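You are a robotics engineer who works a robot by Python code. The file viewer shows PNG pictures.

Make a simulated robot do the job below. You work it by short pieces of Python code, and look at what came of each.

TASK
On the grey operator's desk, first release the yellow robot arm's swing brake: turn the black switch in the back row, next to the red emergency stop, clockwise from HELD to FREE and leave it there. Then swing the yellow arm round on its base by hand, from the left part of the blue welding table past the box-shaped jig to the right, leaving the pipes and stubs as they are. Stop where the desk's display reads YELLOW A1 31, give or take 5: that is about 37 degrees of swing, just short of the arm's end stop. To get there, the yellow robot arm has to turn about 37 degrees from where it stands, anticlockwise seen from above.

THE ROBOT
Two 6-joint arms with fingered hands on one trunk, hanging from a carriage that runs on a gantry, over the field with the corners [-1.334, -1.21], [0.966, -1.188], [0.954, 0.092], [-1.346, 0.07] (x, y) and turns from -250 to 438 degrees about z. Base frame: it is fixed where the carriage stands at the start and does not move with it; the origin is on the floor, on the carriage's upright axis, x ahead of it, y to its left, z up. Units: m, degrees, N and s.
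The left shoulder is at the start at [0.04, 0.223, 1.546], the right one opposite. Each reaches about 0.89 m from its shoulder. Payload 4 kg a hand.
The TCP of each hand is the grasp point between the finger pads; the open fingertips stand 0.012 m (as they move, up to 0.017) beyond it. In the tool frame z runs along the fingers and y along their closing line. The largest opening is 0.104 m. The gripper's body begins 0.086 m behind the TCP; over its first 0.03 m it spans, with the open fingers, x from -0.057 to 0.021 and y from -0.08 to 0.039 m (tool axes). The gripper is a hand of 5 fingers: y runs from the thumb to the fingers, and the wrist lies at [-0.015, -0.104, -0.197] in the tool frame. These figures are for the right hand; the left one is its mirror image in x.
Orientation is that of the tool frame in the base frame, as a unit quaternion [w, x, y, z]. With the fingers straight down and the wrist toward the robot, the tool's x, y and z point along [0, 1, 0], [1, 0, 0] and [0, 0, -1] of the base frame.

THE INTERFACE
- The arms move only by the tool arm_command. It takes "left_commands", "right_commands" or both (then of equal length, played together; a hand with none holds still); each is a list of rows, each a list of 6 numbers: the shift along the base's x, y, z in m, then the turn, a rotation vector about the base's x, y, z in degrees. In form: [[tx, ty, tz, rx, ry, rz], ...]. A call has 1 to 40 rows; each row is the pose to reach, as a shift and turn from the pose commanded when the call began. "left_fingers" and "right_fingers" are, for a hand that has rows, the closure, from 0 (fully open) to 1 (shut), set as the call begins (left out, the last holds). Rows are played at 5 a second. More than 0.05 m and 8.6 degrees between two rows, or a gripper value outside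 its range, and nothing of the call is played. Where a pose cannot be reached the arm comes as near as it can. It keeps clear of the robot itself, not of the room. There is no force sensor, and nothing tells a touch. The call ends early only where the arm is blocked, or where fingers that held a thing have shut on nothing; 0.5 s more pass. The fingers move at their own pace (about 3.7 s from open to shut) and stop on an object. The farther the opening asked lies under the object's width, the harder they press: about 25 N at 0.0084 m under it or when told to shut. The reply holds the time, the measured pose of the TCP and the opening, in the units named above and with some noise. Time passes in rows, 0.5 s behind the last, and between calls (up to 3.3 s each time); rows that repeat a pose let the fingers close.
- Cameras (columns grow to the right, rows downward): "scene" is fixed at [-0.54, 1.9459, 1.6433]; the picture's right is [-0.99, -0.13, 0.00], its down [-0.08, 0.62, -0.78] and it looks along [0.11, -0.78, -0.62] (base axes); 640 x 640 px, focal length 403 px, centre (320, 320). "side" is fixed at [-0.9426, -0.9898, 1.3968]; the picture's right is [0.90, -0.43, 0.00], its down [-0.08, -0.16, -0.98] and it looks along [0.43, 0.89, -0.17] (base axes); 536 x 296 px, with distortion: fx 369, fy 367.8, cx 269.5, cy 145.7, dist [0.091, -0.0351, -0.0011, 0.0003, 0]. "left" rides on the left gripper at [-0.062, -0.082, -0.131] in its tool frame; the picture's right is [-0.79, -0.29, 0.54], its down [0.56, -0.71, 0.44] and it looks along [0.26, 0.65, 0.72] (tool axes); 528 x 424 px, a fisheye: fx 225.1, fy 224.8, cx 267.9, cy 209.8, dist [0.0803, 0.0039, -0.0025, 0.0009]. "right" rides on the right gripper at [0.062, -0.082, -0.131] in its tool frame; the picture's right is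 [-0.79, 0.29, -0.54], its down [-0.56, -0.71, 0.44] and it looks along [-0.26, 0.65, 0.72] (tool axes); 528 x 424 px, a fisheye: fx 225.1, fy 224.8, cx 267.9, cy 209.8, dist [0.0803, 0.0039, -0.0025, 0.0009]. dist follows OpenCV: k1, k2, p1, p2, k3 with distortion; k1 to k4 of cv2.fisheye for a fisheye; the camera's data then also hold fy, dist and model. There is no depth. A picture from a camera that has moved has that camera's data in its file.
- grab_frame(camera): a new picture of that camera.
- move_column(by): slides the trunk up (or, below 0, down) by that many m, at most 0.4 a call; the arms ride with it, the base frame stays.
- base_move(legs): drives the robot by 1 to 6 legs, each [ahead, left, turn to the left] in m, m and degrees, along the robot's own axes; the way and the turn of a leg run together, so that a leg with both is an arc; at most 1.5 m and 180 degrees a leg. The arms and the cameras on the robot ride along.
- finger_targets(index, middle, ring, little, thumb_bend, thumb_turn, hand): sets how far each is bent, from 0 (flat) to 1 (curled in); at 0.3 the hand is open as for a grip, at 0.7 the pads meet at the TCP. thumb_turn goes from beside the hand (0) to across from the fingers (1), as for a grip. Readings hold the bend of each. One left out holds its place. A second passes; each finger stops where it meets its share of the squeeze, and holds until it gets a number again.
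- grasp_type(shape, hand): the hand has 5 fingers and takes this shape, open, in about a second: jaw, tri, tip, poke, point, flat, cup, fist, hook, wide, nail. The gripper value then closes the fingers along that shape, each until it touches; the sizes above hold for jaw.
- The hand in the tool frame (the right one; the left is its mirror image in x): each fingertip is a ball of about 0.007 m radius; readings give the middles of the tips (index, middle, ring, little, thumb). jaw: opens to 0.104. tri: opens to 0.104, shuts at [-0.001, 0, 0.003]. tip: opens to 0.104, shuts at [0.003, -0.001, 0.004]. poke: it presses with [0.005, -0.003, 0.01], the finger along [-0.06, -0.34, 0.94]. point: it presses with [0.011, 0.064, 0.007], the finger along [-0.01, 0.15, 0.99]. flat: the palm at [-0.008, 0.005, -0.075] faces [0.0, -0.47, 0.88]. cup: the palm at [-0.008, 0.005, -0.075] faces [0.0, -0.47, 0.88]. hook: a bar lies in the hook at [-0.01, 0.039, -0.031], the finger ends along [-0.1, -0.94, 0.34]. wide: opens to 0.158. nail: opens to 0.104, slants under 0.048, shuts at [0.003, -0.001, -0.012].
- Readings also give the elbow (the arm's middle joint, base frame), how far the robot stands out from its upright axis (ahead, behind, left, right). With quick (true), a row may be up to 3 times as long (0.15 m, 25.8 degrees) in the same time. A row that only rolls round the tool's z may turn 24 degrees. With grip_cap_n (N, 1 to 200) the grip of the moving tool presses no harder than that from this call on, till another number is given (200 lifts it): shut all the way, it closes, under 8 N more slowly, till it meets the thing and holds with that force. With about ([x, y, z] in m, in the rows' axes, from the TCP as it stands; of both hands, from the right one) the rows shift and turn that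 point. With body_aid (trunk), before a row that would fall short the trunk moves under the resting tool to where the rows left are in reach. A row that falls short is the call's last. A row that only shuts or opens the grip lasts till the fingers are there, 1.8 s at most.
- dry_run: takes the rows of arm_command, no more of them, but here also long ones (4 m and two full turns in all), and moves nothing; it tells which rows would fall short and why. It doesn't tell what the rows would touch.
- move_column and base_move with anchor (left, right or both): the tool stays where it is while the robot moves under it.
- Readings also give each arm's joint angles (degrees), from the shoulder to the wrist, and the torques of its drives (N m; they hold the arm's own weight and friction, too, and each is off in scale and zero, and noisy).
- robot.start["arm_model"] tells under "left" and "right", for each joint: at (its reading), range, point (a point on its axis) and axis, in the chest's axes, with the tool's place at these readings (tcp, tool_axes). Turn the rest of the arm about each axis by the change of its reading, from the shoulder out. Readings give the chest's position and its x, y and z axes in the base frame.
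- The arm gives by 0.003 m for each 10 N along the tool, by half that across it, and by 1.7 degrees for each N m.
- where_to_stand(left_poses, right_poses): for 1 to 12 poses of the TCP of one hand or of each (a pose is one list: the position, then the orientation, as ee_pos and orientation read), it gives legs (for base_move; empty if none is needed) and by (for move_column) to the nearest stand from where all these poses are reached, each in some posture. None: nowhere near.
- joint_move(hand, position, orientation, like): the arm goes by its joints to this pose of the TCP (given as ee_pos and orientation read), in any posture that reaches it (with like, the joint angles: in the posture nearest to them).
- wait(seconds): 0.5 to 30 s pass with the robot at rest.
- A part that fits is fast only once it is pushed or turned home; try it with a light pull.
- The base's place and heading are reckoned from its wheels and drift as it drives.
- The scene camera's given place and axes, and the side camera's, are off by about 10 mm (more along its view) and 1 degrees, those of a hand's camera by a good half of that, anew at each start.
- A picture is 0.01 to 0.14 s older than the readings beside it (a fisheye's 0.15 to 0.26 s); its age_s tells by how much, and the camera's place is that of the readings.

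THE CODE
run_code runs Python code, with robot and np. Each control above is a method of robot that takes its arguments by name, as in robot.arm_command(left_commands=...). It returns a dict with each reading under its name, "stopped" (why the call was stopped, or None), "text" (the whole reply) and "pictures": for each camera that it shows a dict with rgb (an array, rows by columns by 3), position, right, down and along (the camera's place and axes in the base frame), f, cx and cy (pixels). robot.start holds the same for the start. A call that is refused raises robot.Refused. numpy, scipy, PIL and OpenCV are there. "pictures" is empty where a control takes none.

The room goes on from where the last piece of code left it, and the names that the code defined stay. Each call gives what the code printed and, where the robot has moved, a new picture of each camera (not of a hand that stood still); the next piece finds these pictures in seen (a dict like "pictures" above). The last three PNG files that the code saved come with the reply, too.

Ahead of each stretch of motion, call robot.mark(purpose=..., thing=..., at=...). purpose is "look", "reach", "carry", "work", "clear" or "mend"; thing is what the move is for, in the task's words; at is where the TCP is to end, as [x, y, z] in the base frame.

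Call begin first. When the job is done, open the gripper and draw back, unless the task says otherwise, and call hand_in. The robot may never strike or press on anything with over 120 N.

Request:
begin()

```text
The code runs in /workdir/runs/start0.
t: 0.0
left_ee_pos: [0.2912, 0.3429, 0.9807]
left_orientation: [-0.001, 0.707, 0.707, 0.0]
left_opening: 0.1036
left_shape: jaw
left_bend: [0.3, 0.3, 0.3, 0.3, 0.3, 0.98]
left_fingertips: [[-0.0112, 0.0579, 0.0036], [0.0098, 0.0596, 0.0037], [0.0302, 0.0595, -0.0003], [0.0554, 0.0548, -0.0174], [0.0003, -0.0593, 0.0018]]
left_joint angles: [-34.0, 17.3, 0.0, 114.4, 8.2, -42.9, 10.4]
left_joint torques: [-0.4, 4.43, -0.29, 5.62, -1.1, 0.65, 0.06]
left_elbow: [-0.1182, 0.3256, 1.2585]
right_ee_pos: [0.6199, 0.0587, 0.9811]
right_orientation: [0.0, 0.707, 0.707, -0.001]
right_opening: 0.1039
right_shape: jaw
right_bend: [0.3, 0.3, 0.3, 0.3, 0.3, 0.98]
right_fingertips: [[0.0112, 0.0589, 0.0033], [-0.01, 0.0589, 0.0045], [-0.0314, 0.0601, 0.0002], [-0.0556, 0.0554, -0.0179], [-0.0001, -0.059, 0.0024]]
right_joint angles: [39.0, -19.8, 0.0, 31.8, 147.2, 38.7, -152.6]
right_joint torques: [14.77, -5.9, 0.24, 6.3, 0.68, -0.45, 0.0]
right_elbow: [0.2663, -0.107, 1.3109]
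trunk travel left (down, up): [-0.719, 0.081]
robot x, y, heading: [0.0025, 0.0004, -0.2]
stands out: [0.696, 0.186, 0.405, 0.294]
chest position: [-0.0008, 0.0002, 1.5462]
chest axes: [[1.0, 0.0, 0.0], [0.0, 1.0, 0.0], [0.0, 0.0, 1.0]]
at 0 s; pictures: scene, right, left, side
```

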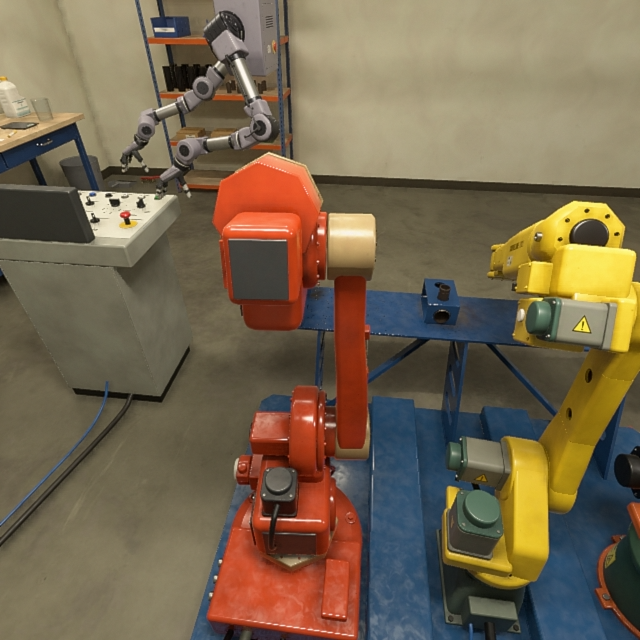

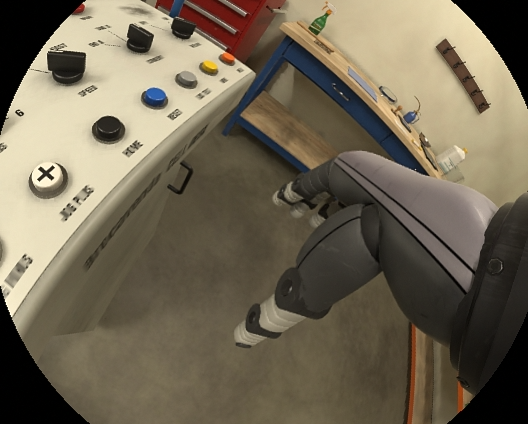

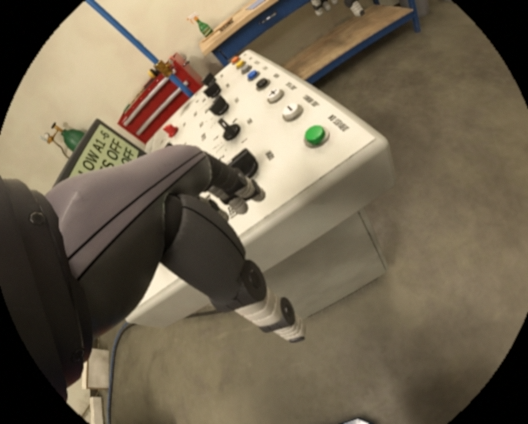

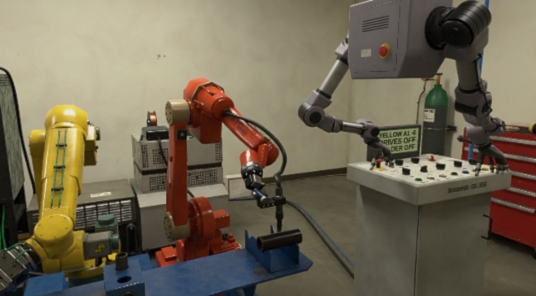

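```python
import json, os
from PIL import Image
S=robot.start
print(S.keys())
print(json.dumps(S['arm_model'],default=lambda x: np.array(x).tolist()))
for k,p in S['pictures'].items():
    print(k,{a:(b if a!='rgb' else b.shape) for a,b in p.items()})
def crop(p,box,s,name):
    im=Image.fromarray(p['rgb'] if isinstance(p,dict) else p).crop(box)
    im=im.resize((int(im.width*s),int(im.height*s)),Image.LANCZOS); im.save(name)
P0=S['pictures']
crop(P0['scene'],(0,140,200,280),6,'a.png')
crop(P0['side'],(336,100,536,220),6,'b.png')
crop(P0['left'],(60,30,400,250),3.5,'c.png')
print(os.listdir('.'))
```

```text
dict_keys(['stopped', 'text', 't', 'left_ee_pos', 'left_orientation', 'left_opening', 'left_shape', 'left_bend', 'left_fingertips', 'left_joint angles', 'left_joint torques', 'left_elbow', 'right_ee_pos', 'right_orientation', 'right_opening', 'right_shape', 'right_bend', 'right_fingertips', 'right_joint angles', 'right_joint torques', 'right_elbow', 'trunk travel left (down, up)', 'robot x, y, heading', 'stands out', 'chest position', 'chest axes', 'pictures', 'arm_model'])
{"left": {"at": [-34.01, 17.33, 0.0, 114.39, 8.17, -42.86, 10.44], "range": [[-66.0, 170.0], [-23.0, 147.0], [0.0, 0.0], [2.0, 144.0], [-164.0, 164.0], [-115.0, 115.0], [-172.0, 172.0]], "point": [[0.04, 0.1523, 0.0], [0.04, 0.223, 0.0], [-0.0151, 0.2537, -0.0817], [-0.1186, 0.3255, -0.2892], [-0.0266, 0.3216, -0.3361], [0.1873, 0.3573, -0.3676], [0.2204, 0.3573, -0.4115]], "axis": [[0.0, -1.0, 0.0], [0.829, 0.0, -0.5593], [0.0, 0.0, 0.0], [-0.1666, -0.9546, -0.247], [-0.9755, 0.123, 0.1826], [-0.1445, -0.9835, -0.1093], [-0.602, -0.0003, 0.7985]], "slides": [false, false, false, false, false, false, false], "tcp": [0.2918, 0.3423, -0.5648], "tool_axes": [[-0.0002, 1.0, 0.0002], [1.0, 0.0002, 0.0002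], [0.0002, 0.0002, -1.0]]}, "right": {"at": [38.95, -19.78, 0.0, 31.83, 147.19, 38.65, -152.57], "range": [[-66.0, 170.0], [-23.0, 147.0], [0.0, 0.0], [2.0, 144.0], [-164.0, 164.0], [-115.0, 115.0], [-172.0, 172.0]], "point": [[0.04, -0.1524, 0.0], [0.04, -0.223, 0.0], [0.1011, -0.1881, -0.0755], [0.2671, -0.1065, -0.2328], [0.3468, -0.0727, -0.2893], [0.5155, 0.0432, -0.3676], [0.5486, 0.0432, -0.4115]], "axis": [[0.0, -1.0, 0.0], [-0.7777, 0.0, -0.6287], [0.0, 0.0, 0.0], [0.2128, -0.941, -0.2632], [0.9128, 0.2875, -0.2902], [-0.3678, 0.8876, -0.2773], [0.6018, -0.0002, -0.7987]], "slides": [false, false, false, false, false, false, false], "tcp": [0.6199, 0.0582, -0.5649], "tool_axes": [[0.0001, 1.0, -0.0001], [1.0, -0.0001, -0.0001], [-0.0001, -0.0001, -1.0]]}}
scene {'position': array([-0.54  ,  1.9459,  1.6433]), 'right': array([-0.991 , -0.1342,  0.    ]), 'down': array([-0.0833,  0.6154, -0.7838]), 'along': array([ 0.1052, -0.7767, -0.621 ]), 'f': 403.3, 'cx': 320.0, 'cy': 320.0, 'age_s': 0.078, 'rgb': (640, 640, 3)}
right {'position': array([0.5385, 0.119 , 1.1135]), 'right': array([ 0.2894, -0.7888,  0.5422]), 'down': array([-0.7063, -0.5583, -0.4351]), 'along': array([ 0.6459, -0.2571, -0.7187]), 'f': 225.1, 'cx': 267.9, 'cy': 209.8, 'fy': 224.8, 'dist': array([ 0.0803,  0.0039, -0.0025,  0.0009]), 'model': 'fisheye', 'age_s': 0.176, 'rgb': (424, 528, 3)}
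left {'position': array([0.21  , 0.282 , 1.1122]), 'right': array([-0.2881, -0.7888, -0.543 ]), 'down': array([-0.7067,  0.5578, -0.4354]), 'along': array([ 0.6462,  0.2582, -0.7181]), 'f': 225.1, 'cx': 267.9, 'cy': 209.8, 'fy': 224.8, 'dist': array([ 0.0803,  0.0039, -0.0025,  0.0009]), 'model': 'fisheye', 'age_s': 0.184, 'rgb': (424, 528, 3)}
side {'position': array([-0.9426, -0.9898,  1.3968]), 'right': array([ 0.9019, -0.4319,  0.    ]), 'down': array([-0.0751, -0.1568, -0.9848]), 'along': array([ 0.4253,  0.8882, -0.1738]), 'f': 369.0, 'cx': 269.5, 'cy': 145.7, 'fy': 367.8, 'dist': array([ 0.091 , -0.0351, -0.0011,  0.0003,  0.    ]), 'model': 'radial', 'age_s': 0.098, 'rgb': (296, 536, 3)}
['now.json', '.link', '.new', 'a.png', '.mark', 'c.png', '.shown', 'printed.txt', 'pics', 'b.png']
at 0 s; pictures: a.png, b.png, c.png
```

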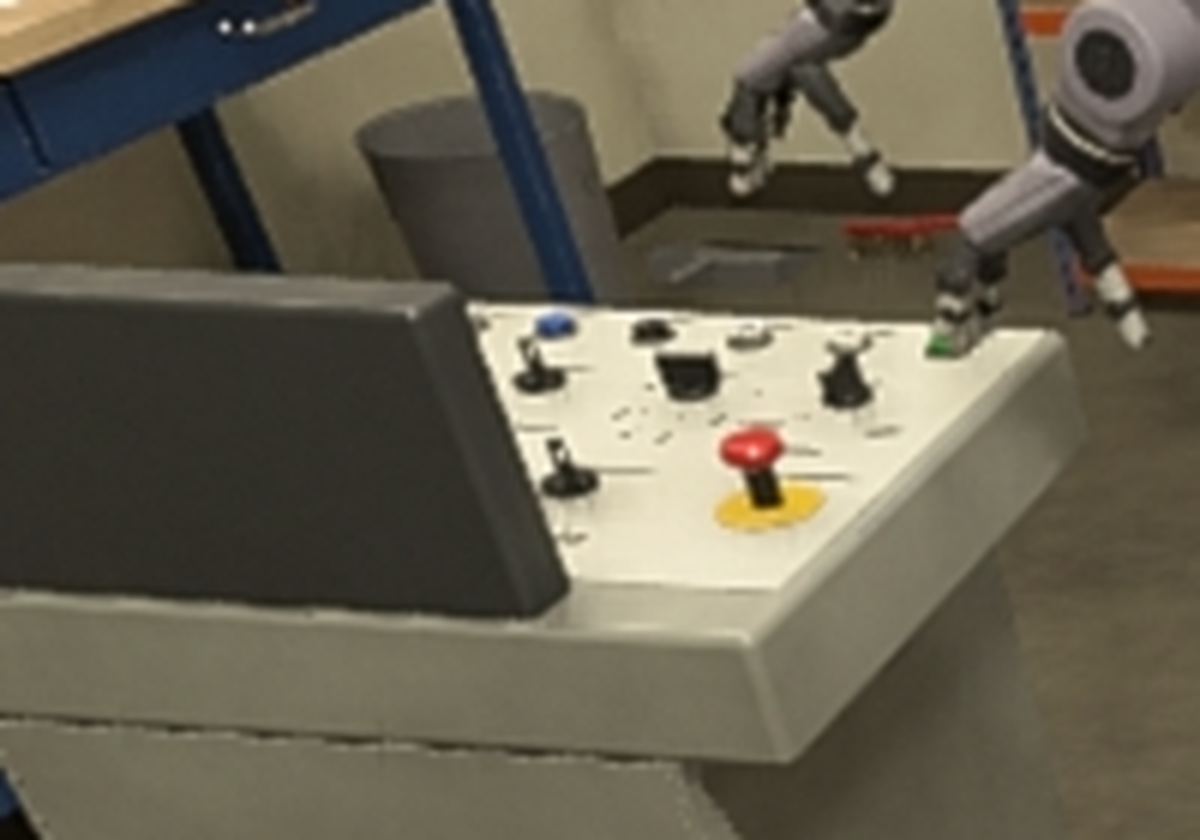

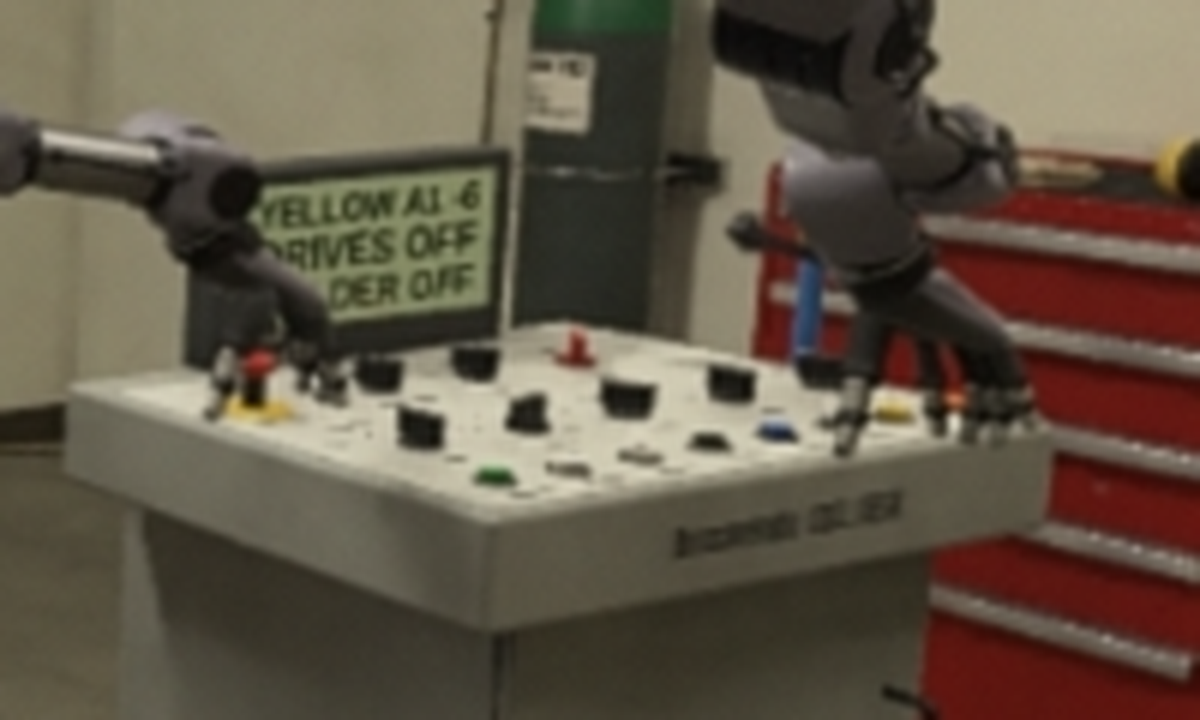

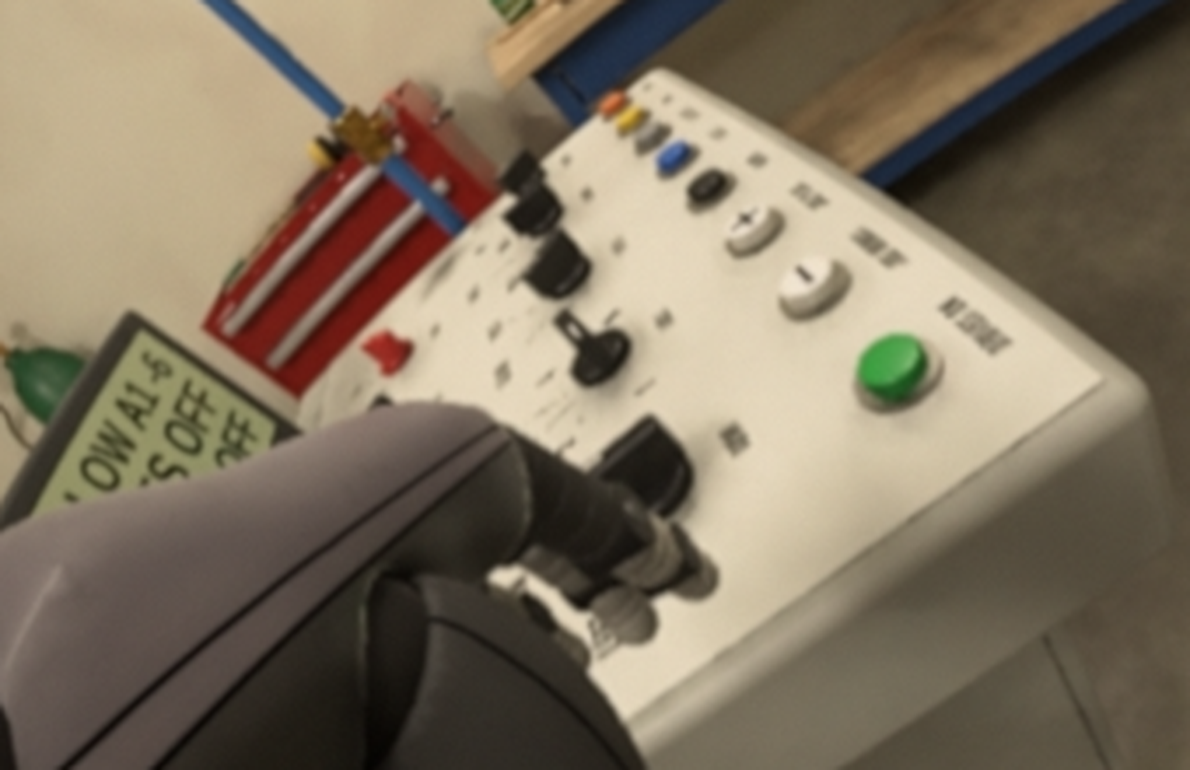

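```python
import cv2
from scipy.spatial.transform import Rotation as Rot
np.set_printoptions(precision=4,suppress=True)
def Kof(p): return np.array([[p['f'],0,p['cx']],[0,p.get('fy',p['f']),p['cy']],[0,0,1.]])
def Rof(p): return np.array([p['right'],p['down'],p['along']])
def ray(p,uv):
    uv=np.array(uv,float).reshape(1,1,2)
    if p.get('model')=='fisheye':
        K=Kof(p); d=p['dist']
        x=(uv[0,0,0]-K[0,2])/K[0,0]; y=(uv[0,0,1]-K[1,2])/K[1,1]; td=np.hypot(x,y); t=td
        for i in range(30):
            f=t*(1+d[0]*t**2+d[1]*t**4+d[2]*t**6+d[3]*t**8)-td
            t-=f/(1+3*d[0]*t**2+5*d[1]*t**4+7*d[2]*t**6+9*d[3]*t**8)
        v=np.array([x/td*np.sin(t),y/td*np.sin(t),np.cos(t)])
    else:
        n=cv2.undistortPoints(uv,Kof(p),np.array(p.get('dist',np.zeros(5)),float))[0,0]
        v=np.array([n[0],n[1],1.]); v/=np.linalg.norm(v)
    return np.array(p['position']),Rof(p).T@v
def proj(p,X):
    X=np.atleast_2d(np.array(X,float)); c=(X-p['position'])@Rof(p).T
    K=Kof(p)
    if p.get('model')=='fisheye':
        d=p['dist']; r=np.hypot(c[:,0],c[:,1])+1e-12; t=np.arctan2(r,c[:,2])
        td=t*(1+d[0]*t**2+d[1]*t**4+d[2]*t**6+d[3]*t**8)
        return np.stack([K[0,0]*td*c[:,0]/r+K[0,2],K[1,1]*td*c[:,1]/r+K[1,2]],1)
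    return cv2.projectPoints(c,np.zeros(3),np.zeros(3),K,np.array(p.get('dist',np.zeros(5)),float))[0][:,0]
def tri(*obs):
    A=np.zeros((3,3));b=np.zeros(3); rs=[]
    for p,uv in obs:
        o,d=ray(p,uv); rs.append((o,d))
    w=np.ones(len(rs))
    for it in range(3):
        A=np.zeros((3,3));b=np.zeros(3)
        for (o,d),ww in zip(rs,w):
            M=(np.eye(3)-np.outer(d,d))*ww; A+=M;b+=M@o
        X=np.linalg.solve(A,b)
        w=np.array([1/(0.3+np.linalg.norm(X-o))**2 for o,d in rs])
    return X,[round(float(np.linalg.norm(np.cross(X-o,d))),4) for o,d in rs]
def onz(p,uv,z):
    o,d=ray(p,uv); return o+d*(z-o[2])/d[2]
def avg(cam,n=6):
    ps=[robot.grab_frame(camera=cam)['pictures'][cam] for i in range(n)]
    p=dict(ps[-1]); p['rgb']=np.mean([q['rgb'].astype(float) for q in ps],0).round().astype(np.uint8)
    for k in ['position','right','down','along']: p[k]=np.mean([q[k] for q in ps],0)
    return p
A0={c:avg(c) for c in ['scene','side','left','right']}
sc,sd,L,R=[A0[c] for c in ['scene','side','left','right']]
def a(u,v): return (u/6,140+v/6)
def b(u,v): return (336+u/6,100+v/6)
def c(u,v): return (60+u/3.5,30+v/3.5)
print('estop',tri((sc,a(751,445)),(sd,b(258,362))))
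print('green',tri((sc,a(940,345)),(sd,b(494,475)),(L,c(890,365))))
print('blue',tri((sc,a(556,323)),(sd,b(776,430)),(L,c(673,155)),(R,(154,95))))
print('black',tri((sc,a(652,328)),(sd,b(710,440)),(L,c(707,185)),(R,(108,126))))
print('plus',tri((sc,a(750,335)),(sd,b(640,453)),(L,c(750,222)),(R,(46,175))))
print('estop base',tri((sc,a(768,505)),(sd,b(255,410))))
print('sw1',tri((sc,a(568,482)),(sd,b(380,388))))
print('mid1',tri((sc,a(846,395)),(sd,b(421,443)),(L,c(655,480))))
print('mid2',tri((sc,a(690,390)),(sd,b(528,425)),(L,c(600,358))))
print('red sw',tri((sd,b(576,350)),(L,c(390,352))))
crop(sc,(400,160,640,640),2.5,'a.png')
crop(sd,(0,60,320,296),4,'b.png')
crop(R,(0,0,280,300),4,'c.png')
```

```text
estop (array([0.4423, 0.5294, 0.9692]), [0.0006, 0.0007])
green (array([0.4369, 0.2536, 0.9271]), [0.0125, 0.0051, 0.001])
blue (array([0.7601, 0.2529, 0.9229]), [0.0108, 0.0132, 0.0043, 0.0033])
black (array([0.6793, 0.2514, 0.9224]), [0.0117, 0.0135, 0.0043, 0.0032])
plus (array([0.5974, 0.2499, 0.9242]), [0.0107, 0.0104, 0.0042, 0.0031])
estop base (array([0.4429, 0.5301, 0.9254]), [0.0015, 0.0019])
sw1 (array([0.5878, 0.5281, 0.9323]), [0.0016, 0.0019])
mid1 (array([0.4669, 0.3538, 0.9275]), [0.0086, 0.0061, 0.0008])
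mid2 (array([0.5886, 0.3587, 0.9255]), [0.0081, 0.0076, 0.0013])
red sw (array([0.8161, 0.5191, 0.9407]), [0.0082, 0.0011])
at 0 s; pictures: a.png, b.png, c.png
```

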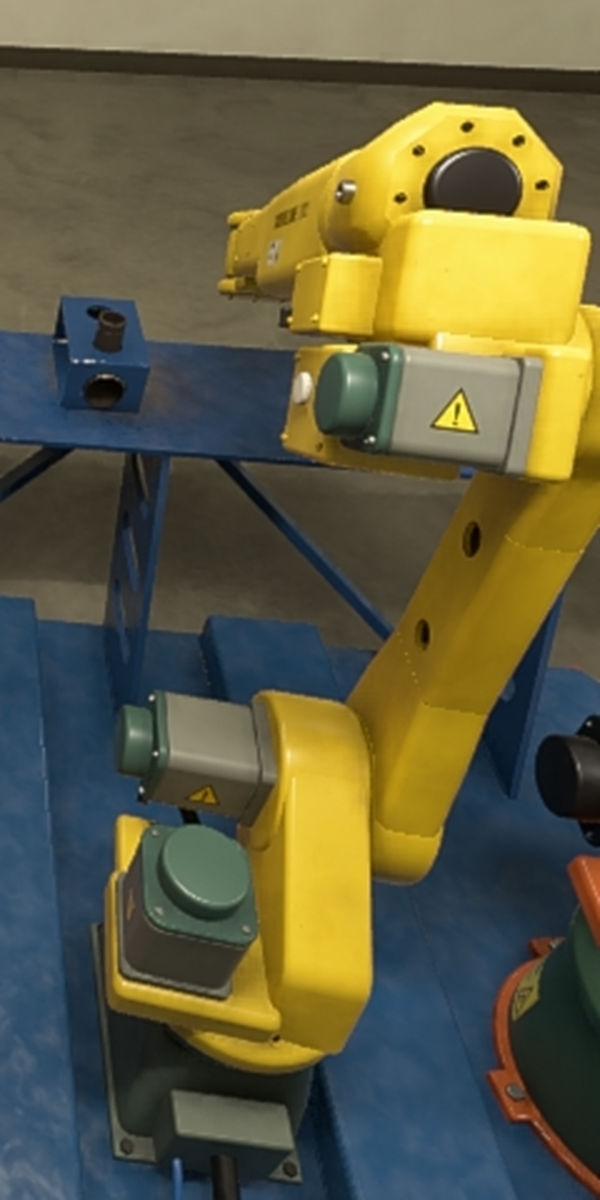

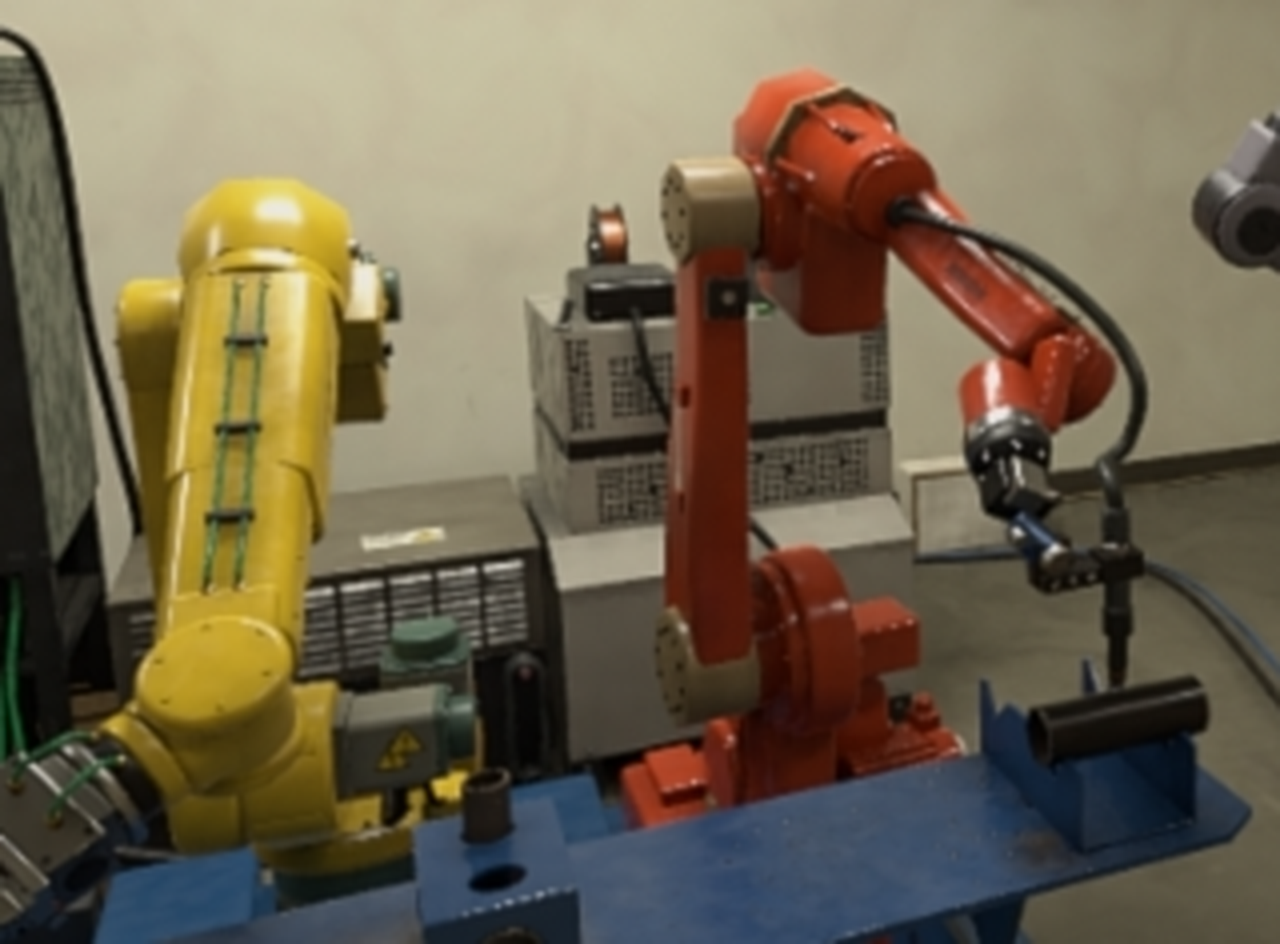

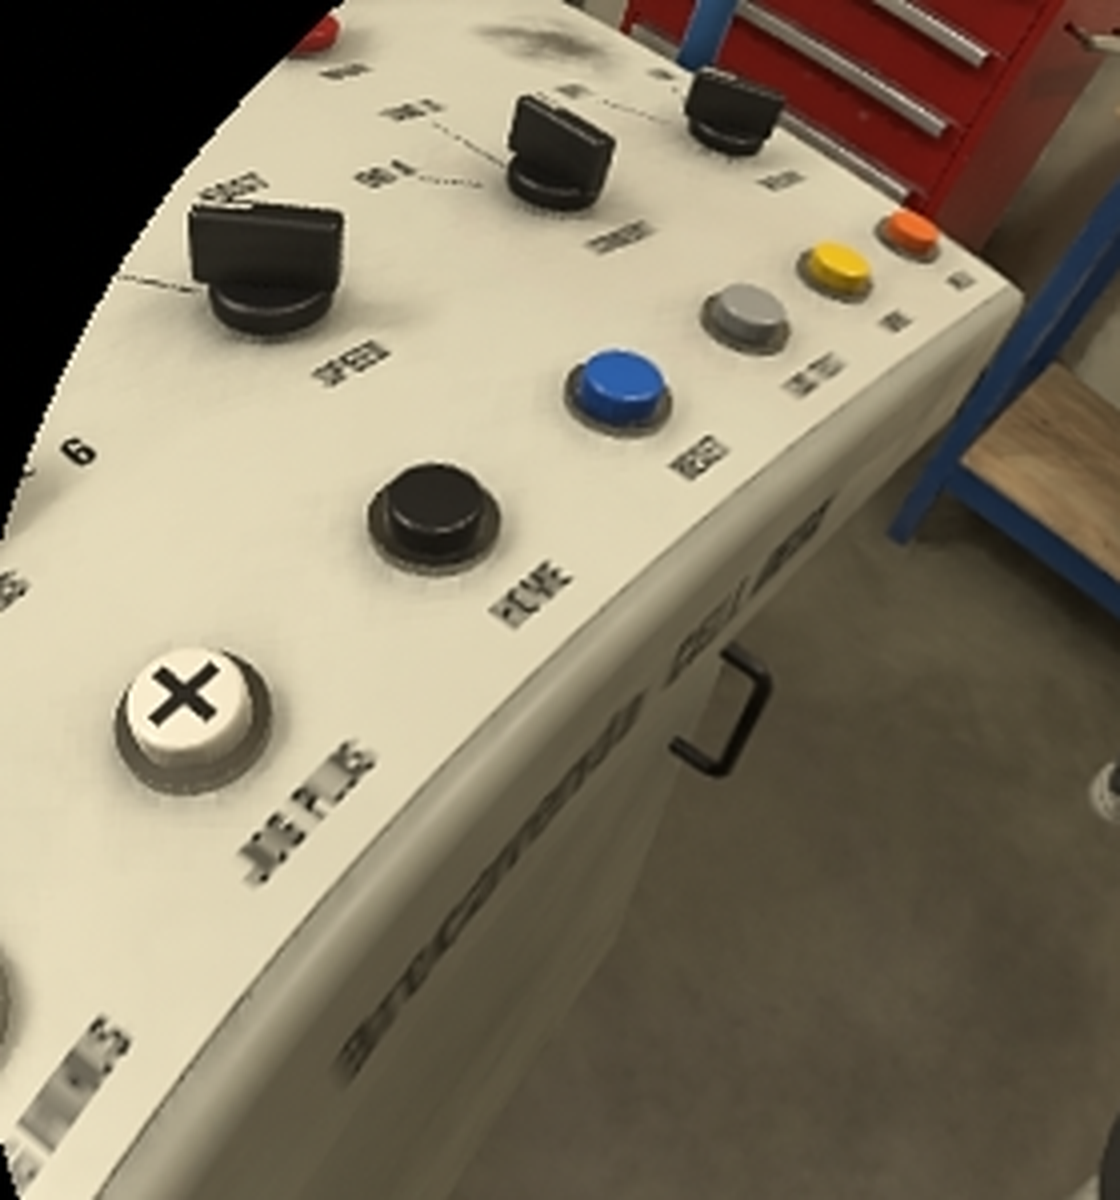

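```python
from PIL import ImageDraw
def gcrop(p,box,s,name,step=10,pts=None):
    im=Image.fromarray(p['rgb']).crop(box)
    im=im.resize((int(im.width*s),int(im.height*s)),Image.BICUBIC); d=ImageDraw.Draw(im)
    for u in range((box[0]//step+1)*step,box[2],step):
        x=(u+0.5-box[0])*s; d.line([x,0,x,8],fill=(0,255,255)); d.text((x-8,10),str(u),fill=(0,255,255))
    for v in range((box[1]//step+1)*step,box[3],step):
        y=(v+0.5-box[1])*s; d.line([0,y,8,y],fill=(0,255,255)); d.text((10,y-5),str(v),fill=(0,255,255))
    for u in range((box[0]//step+1)*step,box[2],step):
        for v in range((box[1]//step+1)*step,box[3],step):
            x=(u+0.5-box[0])*s;y=(v+0.5-box[1])*s; d.rectangle([x-.5,y-.5,x+.5,y+.5],fill=(0,255,255))
    if pts is not None:
        for u,v in proj(p,pts):
            x=(u+0.5-box[0])*s;y=(v+0.5-box[1])*s; d.ellipse([x-4,y-4,x+4,y+4],outline=(255,0,255))
    im.save(name)
def Rq(q): return Rot.from_quat([q[1],q[2],q[3],q[0]])
def qR(r): q=r.as_quat(); return [q[3],q[0],q[1],q[2]]
def tips(r,h): return np.array(r[h+'_ee_pos'])+Rq(r[h+'_orientation']).apply(np.array(r[h+'_fingertips']))
T=np.vstack([tips(S,'left'),tips(S,'right')])
print(T); print(proj(sc,T)); print(proj(sd,T)); print(proj(L,T)); print(proj(R,T[5:]))
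gcrop(sc,(60,140,210,250),8,'a.png',pts=T)
gcrop(sd,(340,115,520,215),8,'b.png',pts=T)
gcrop(L,(140,0,420,350),3.5,'c.png',step=20,pts=T)
```

```text
[[0.3491 0.3317 0.977 ]
 [0.3508 0.3527 0.9769]
 [0.3507 0.3731 0.981 ]
 [0.346  0.3983 0.9981]
 [0.2319 0.3432 0.979 ]
 [0.6788 0.0699 0.9777]
 [0.6788 0.0487 0.9765]
 [0.68   0.0273 0.9809]
 [0.6753 0.0031 0.999 ]
 [0.5609 0.0586 0.9788]]
[[167.8293 195.1447]
 [165.3858 196.961 ]
 [163.1249 197.849 ]
 [160.5844 196.2202]
 [192.445  197.0751]
 [127.0787 171.8237]
 [129.2938 170.6607]
 [130.9472 168.3849]
 [133.1582 163.2236]
 [150.5965 171.9125]]
[[392.8039 168.2375]
 [389.8869 167.3038]
 [386.8843 165.6416]
 [382.67   161.3394]
 [371.8352 169.7647]
 [493.2242 173.2538]
 [497.975  174.5858]
 [503.2061 174.7174]
 [508.6874 172.0398]
 [477.4001 176.3969]]
[[261.2959 196.6418]
 [243.0177 208.5366]
 [223.9801 218.8908]
 [192.6008 229.8767]
 [297.0405 335.4895]
 [321.6705  10.3452]
 [330.1835   5.7308]
 [337.1951  -1.1358]
 [344.0332 -14.6654]
 [361.9304   9.6712]]
[[274.2864 195.7258]
 [291.5186 209.5381]
 [311.7316 219.2889]
 [342.9605 229.239 ]
 [237.1043 334.2128]]
at 0 s; pictures: a.png, b.png, c.png
```

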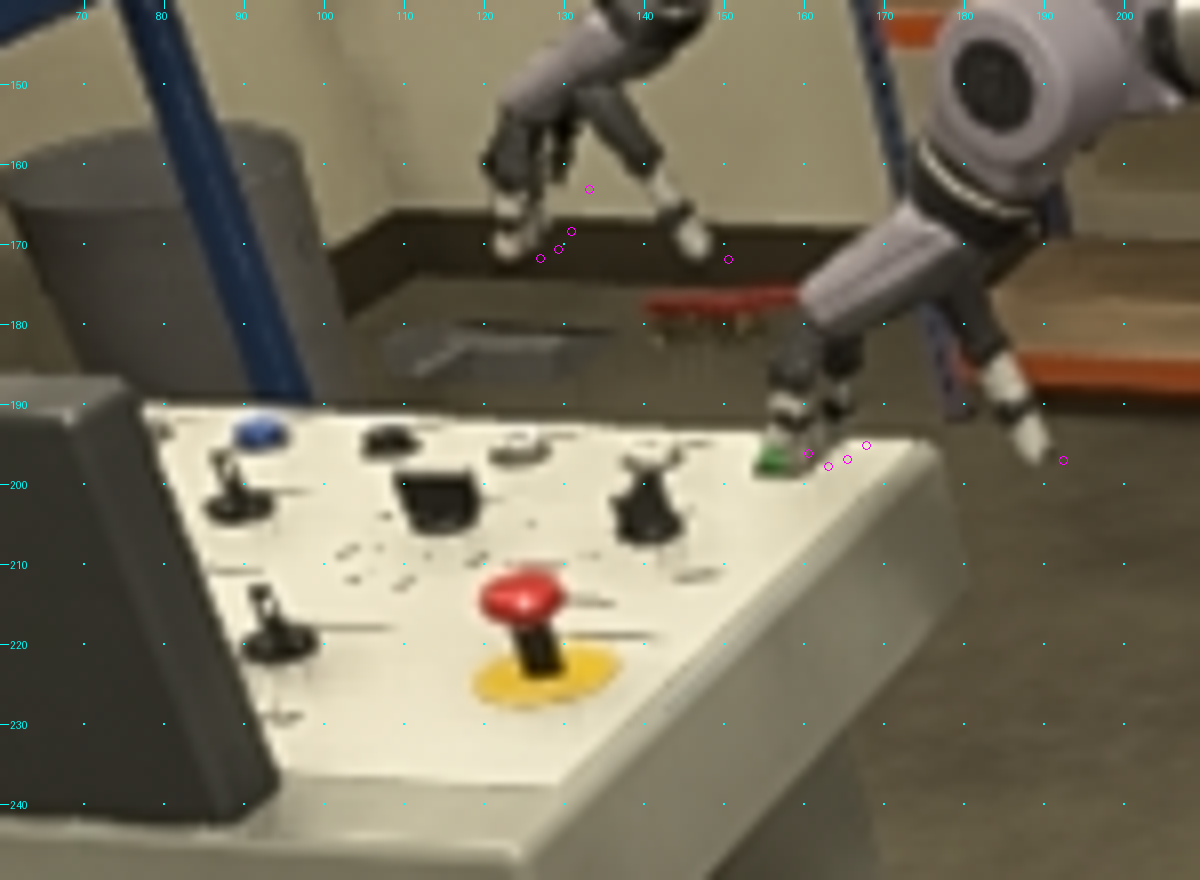

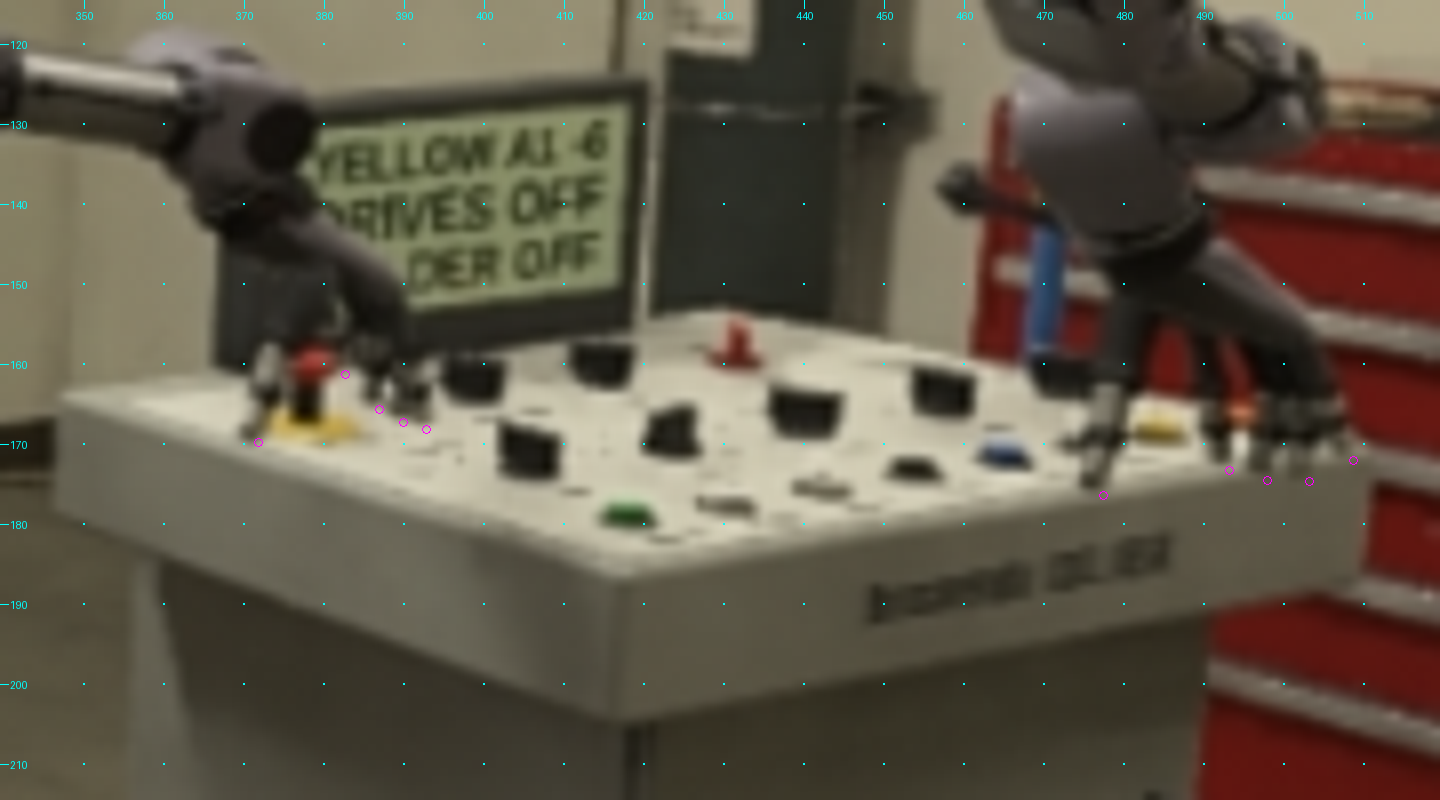

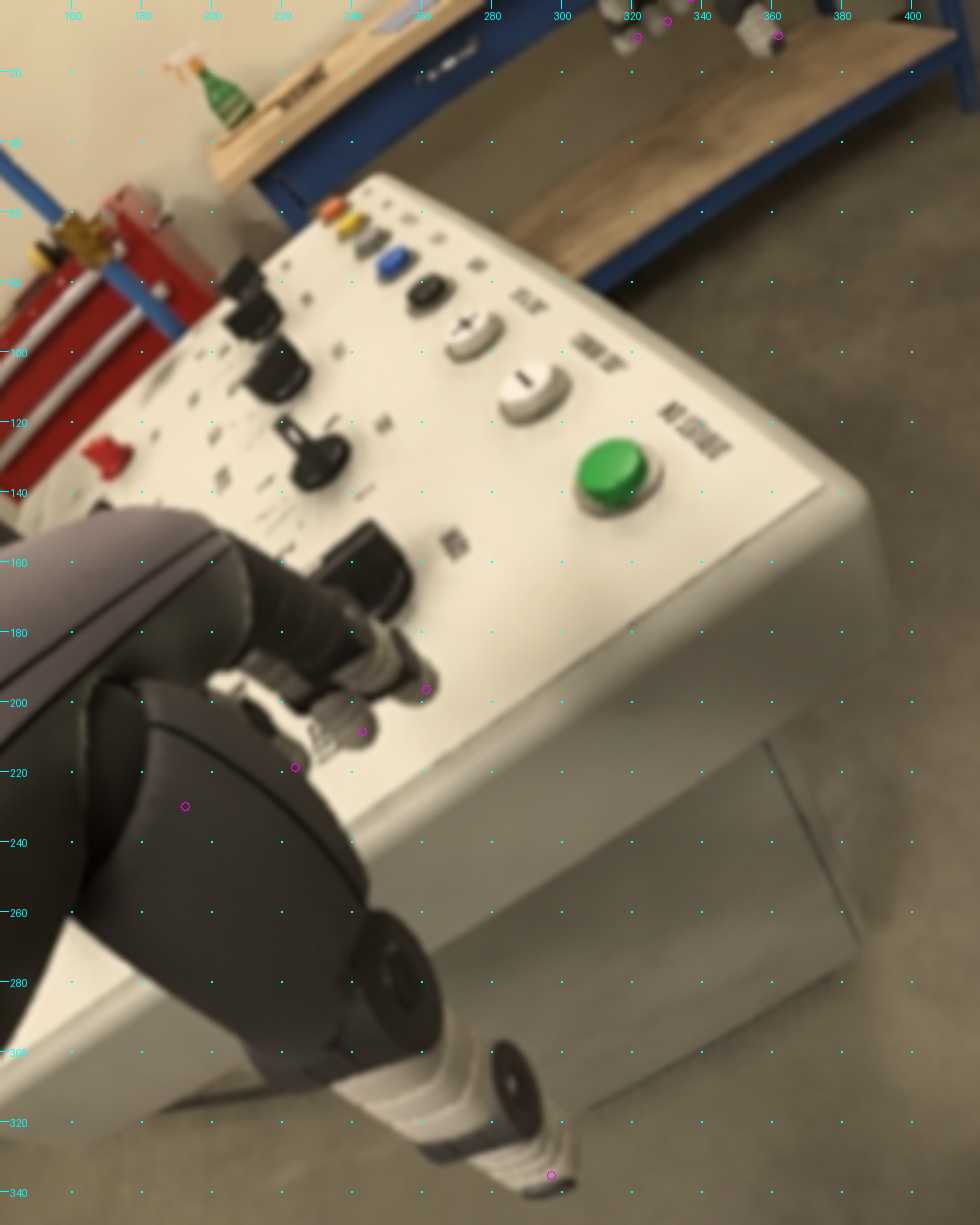

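```python
gcrop(sc,(400,190,640,370),6,'a.png')
gcrop(sd,(0,95,170,296),7,'b.png')
gcrop(sc,(420,410,600,640),6,'c.png')
```

```text
at 0 s; pictures: a.png, b.png, c.png
```

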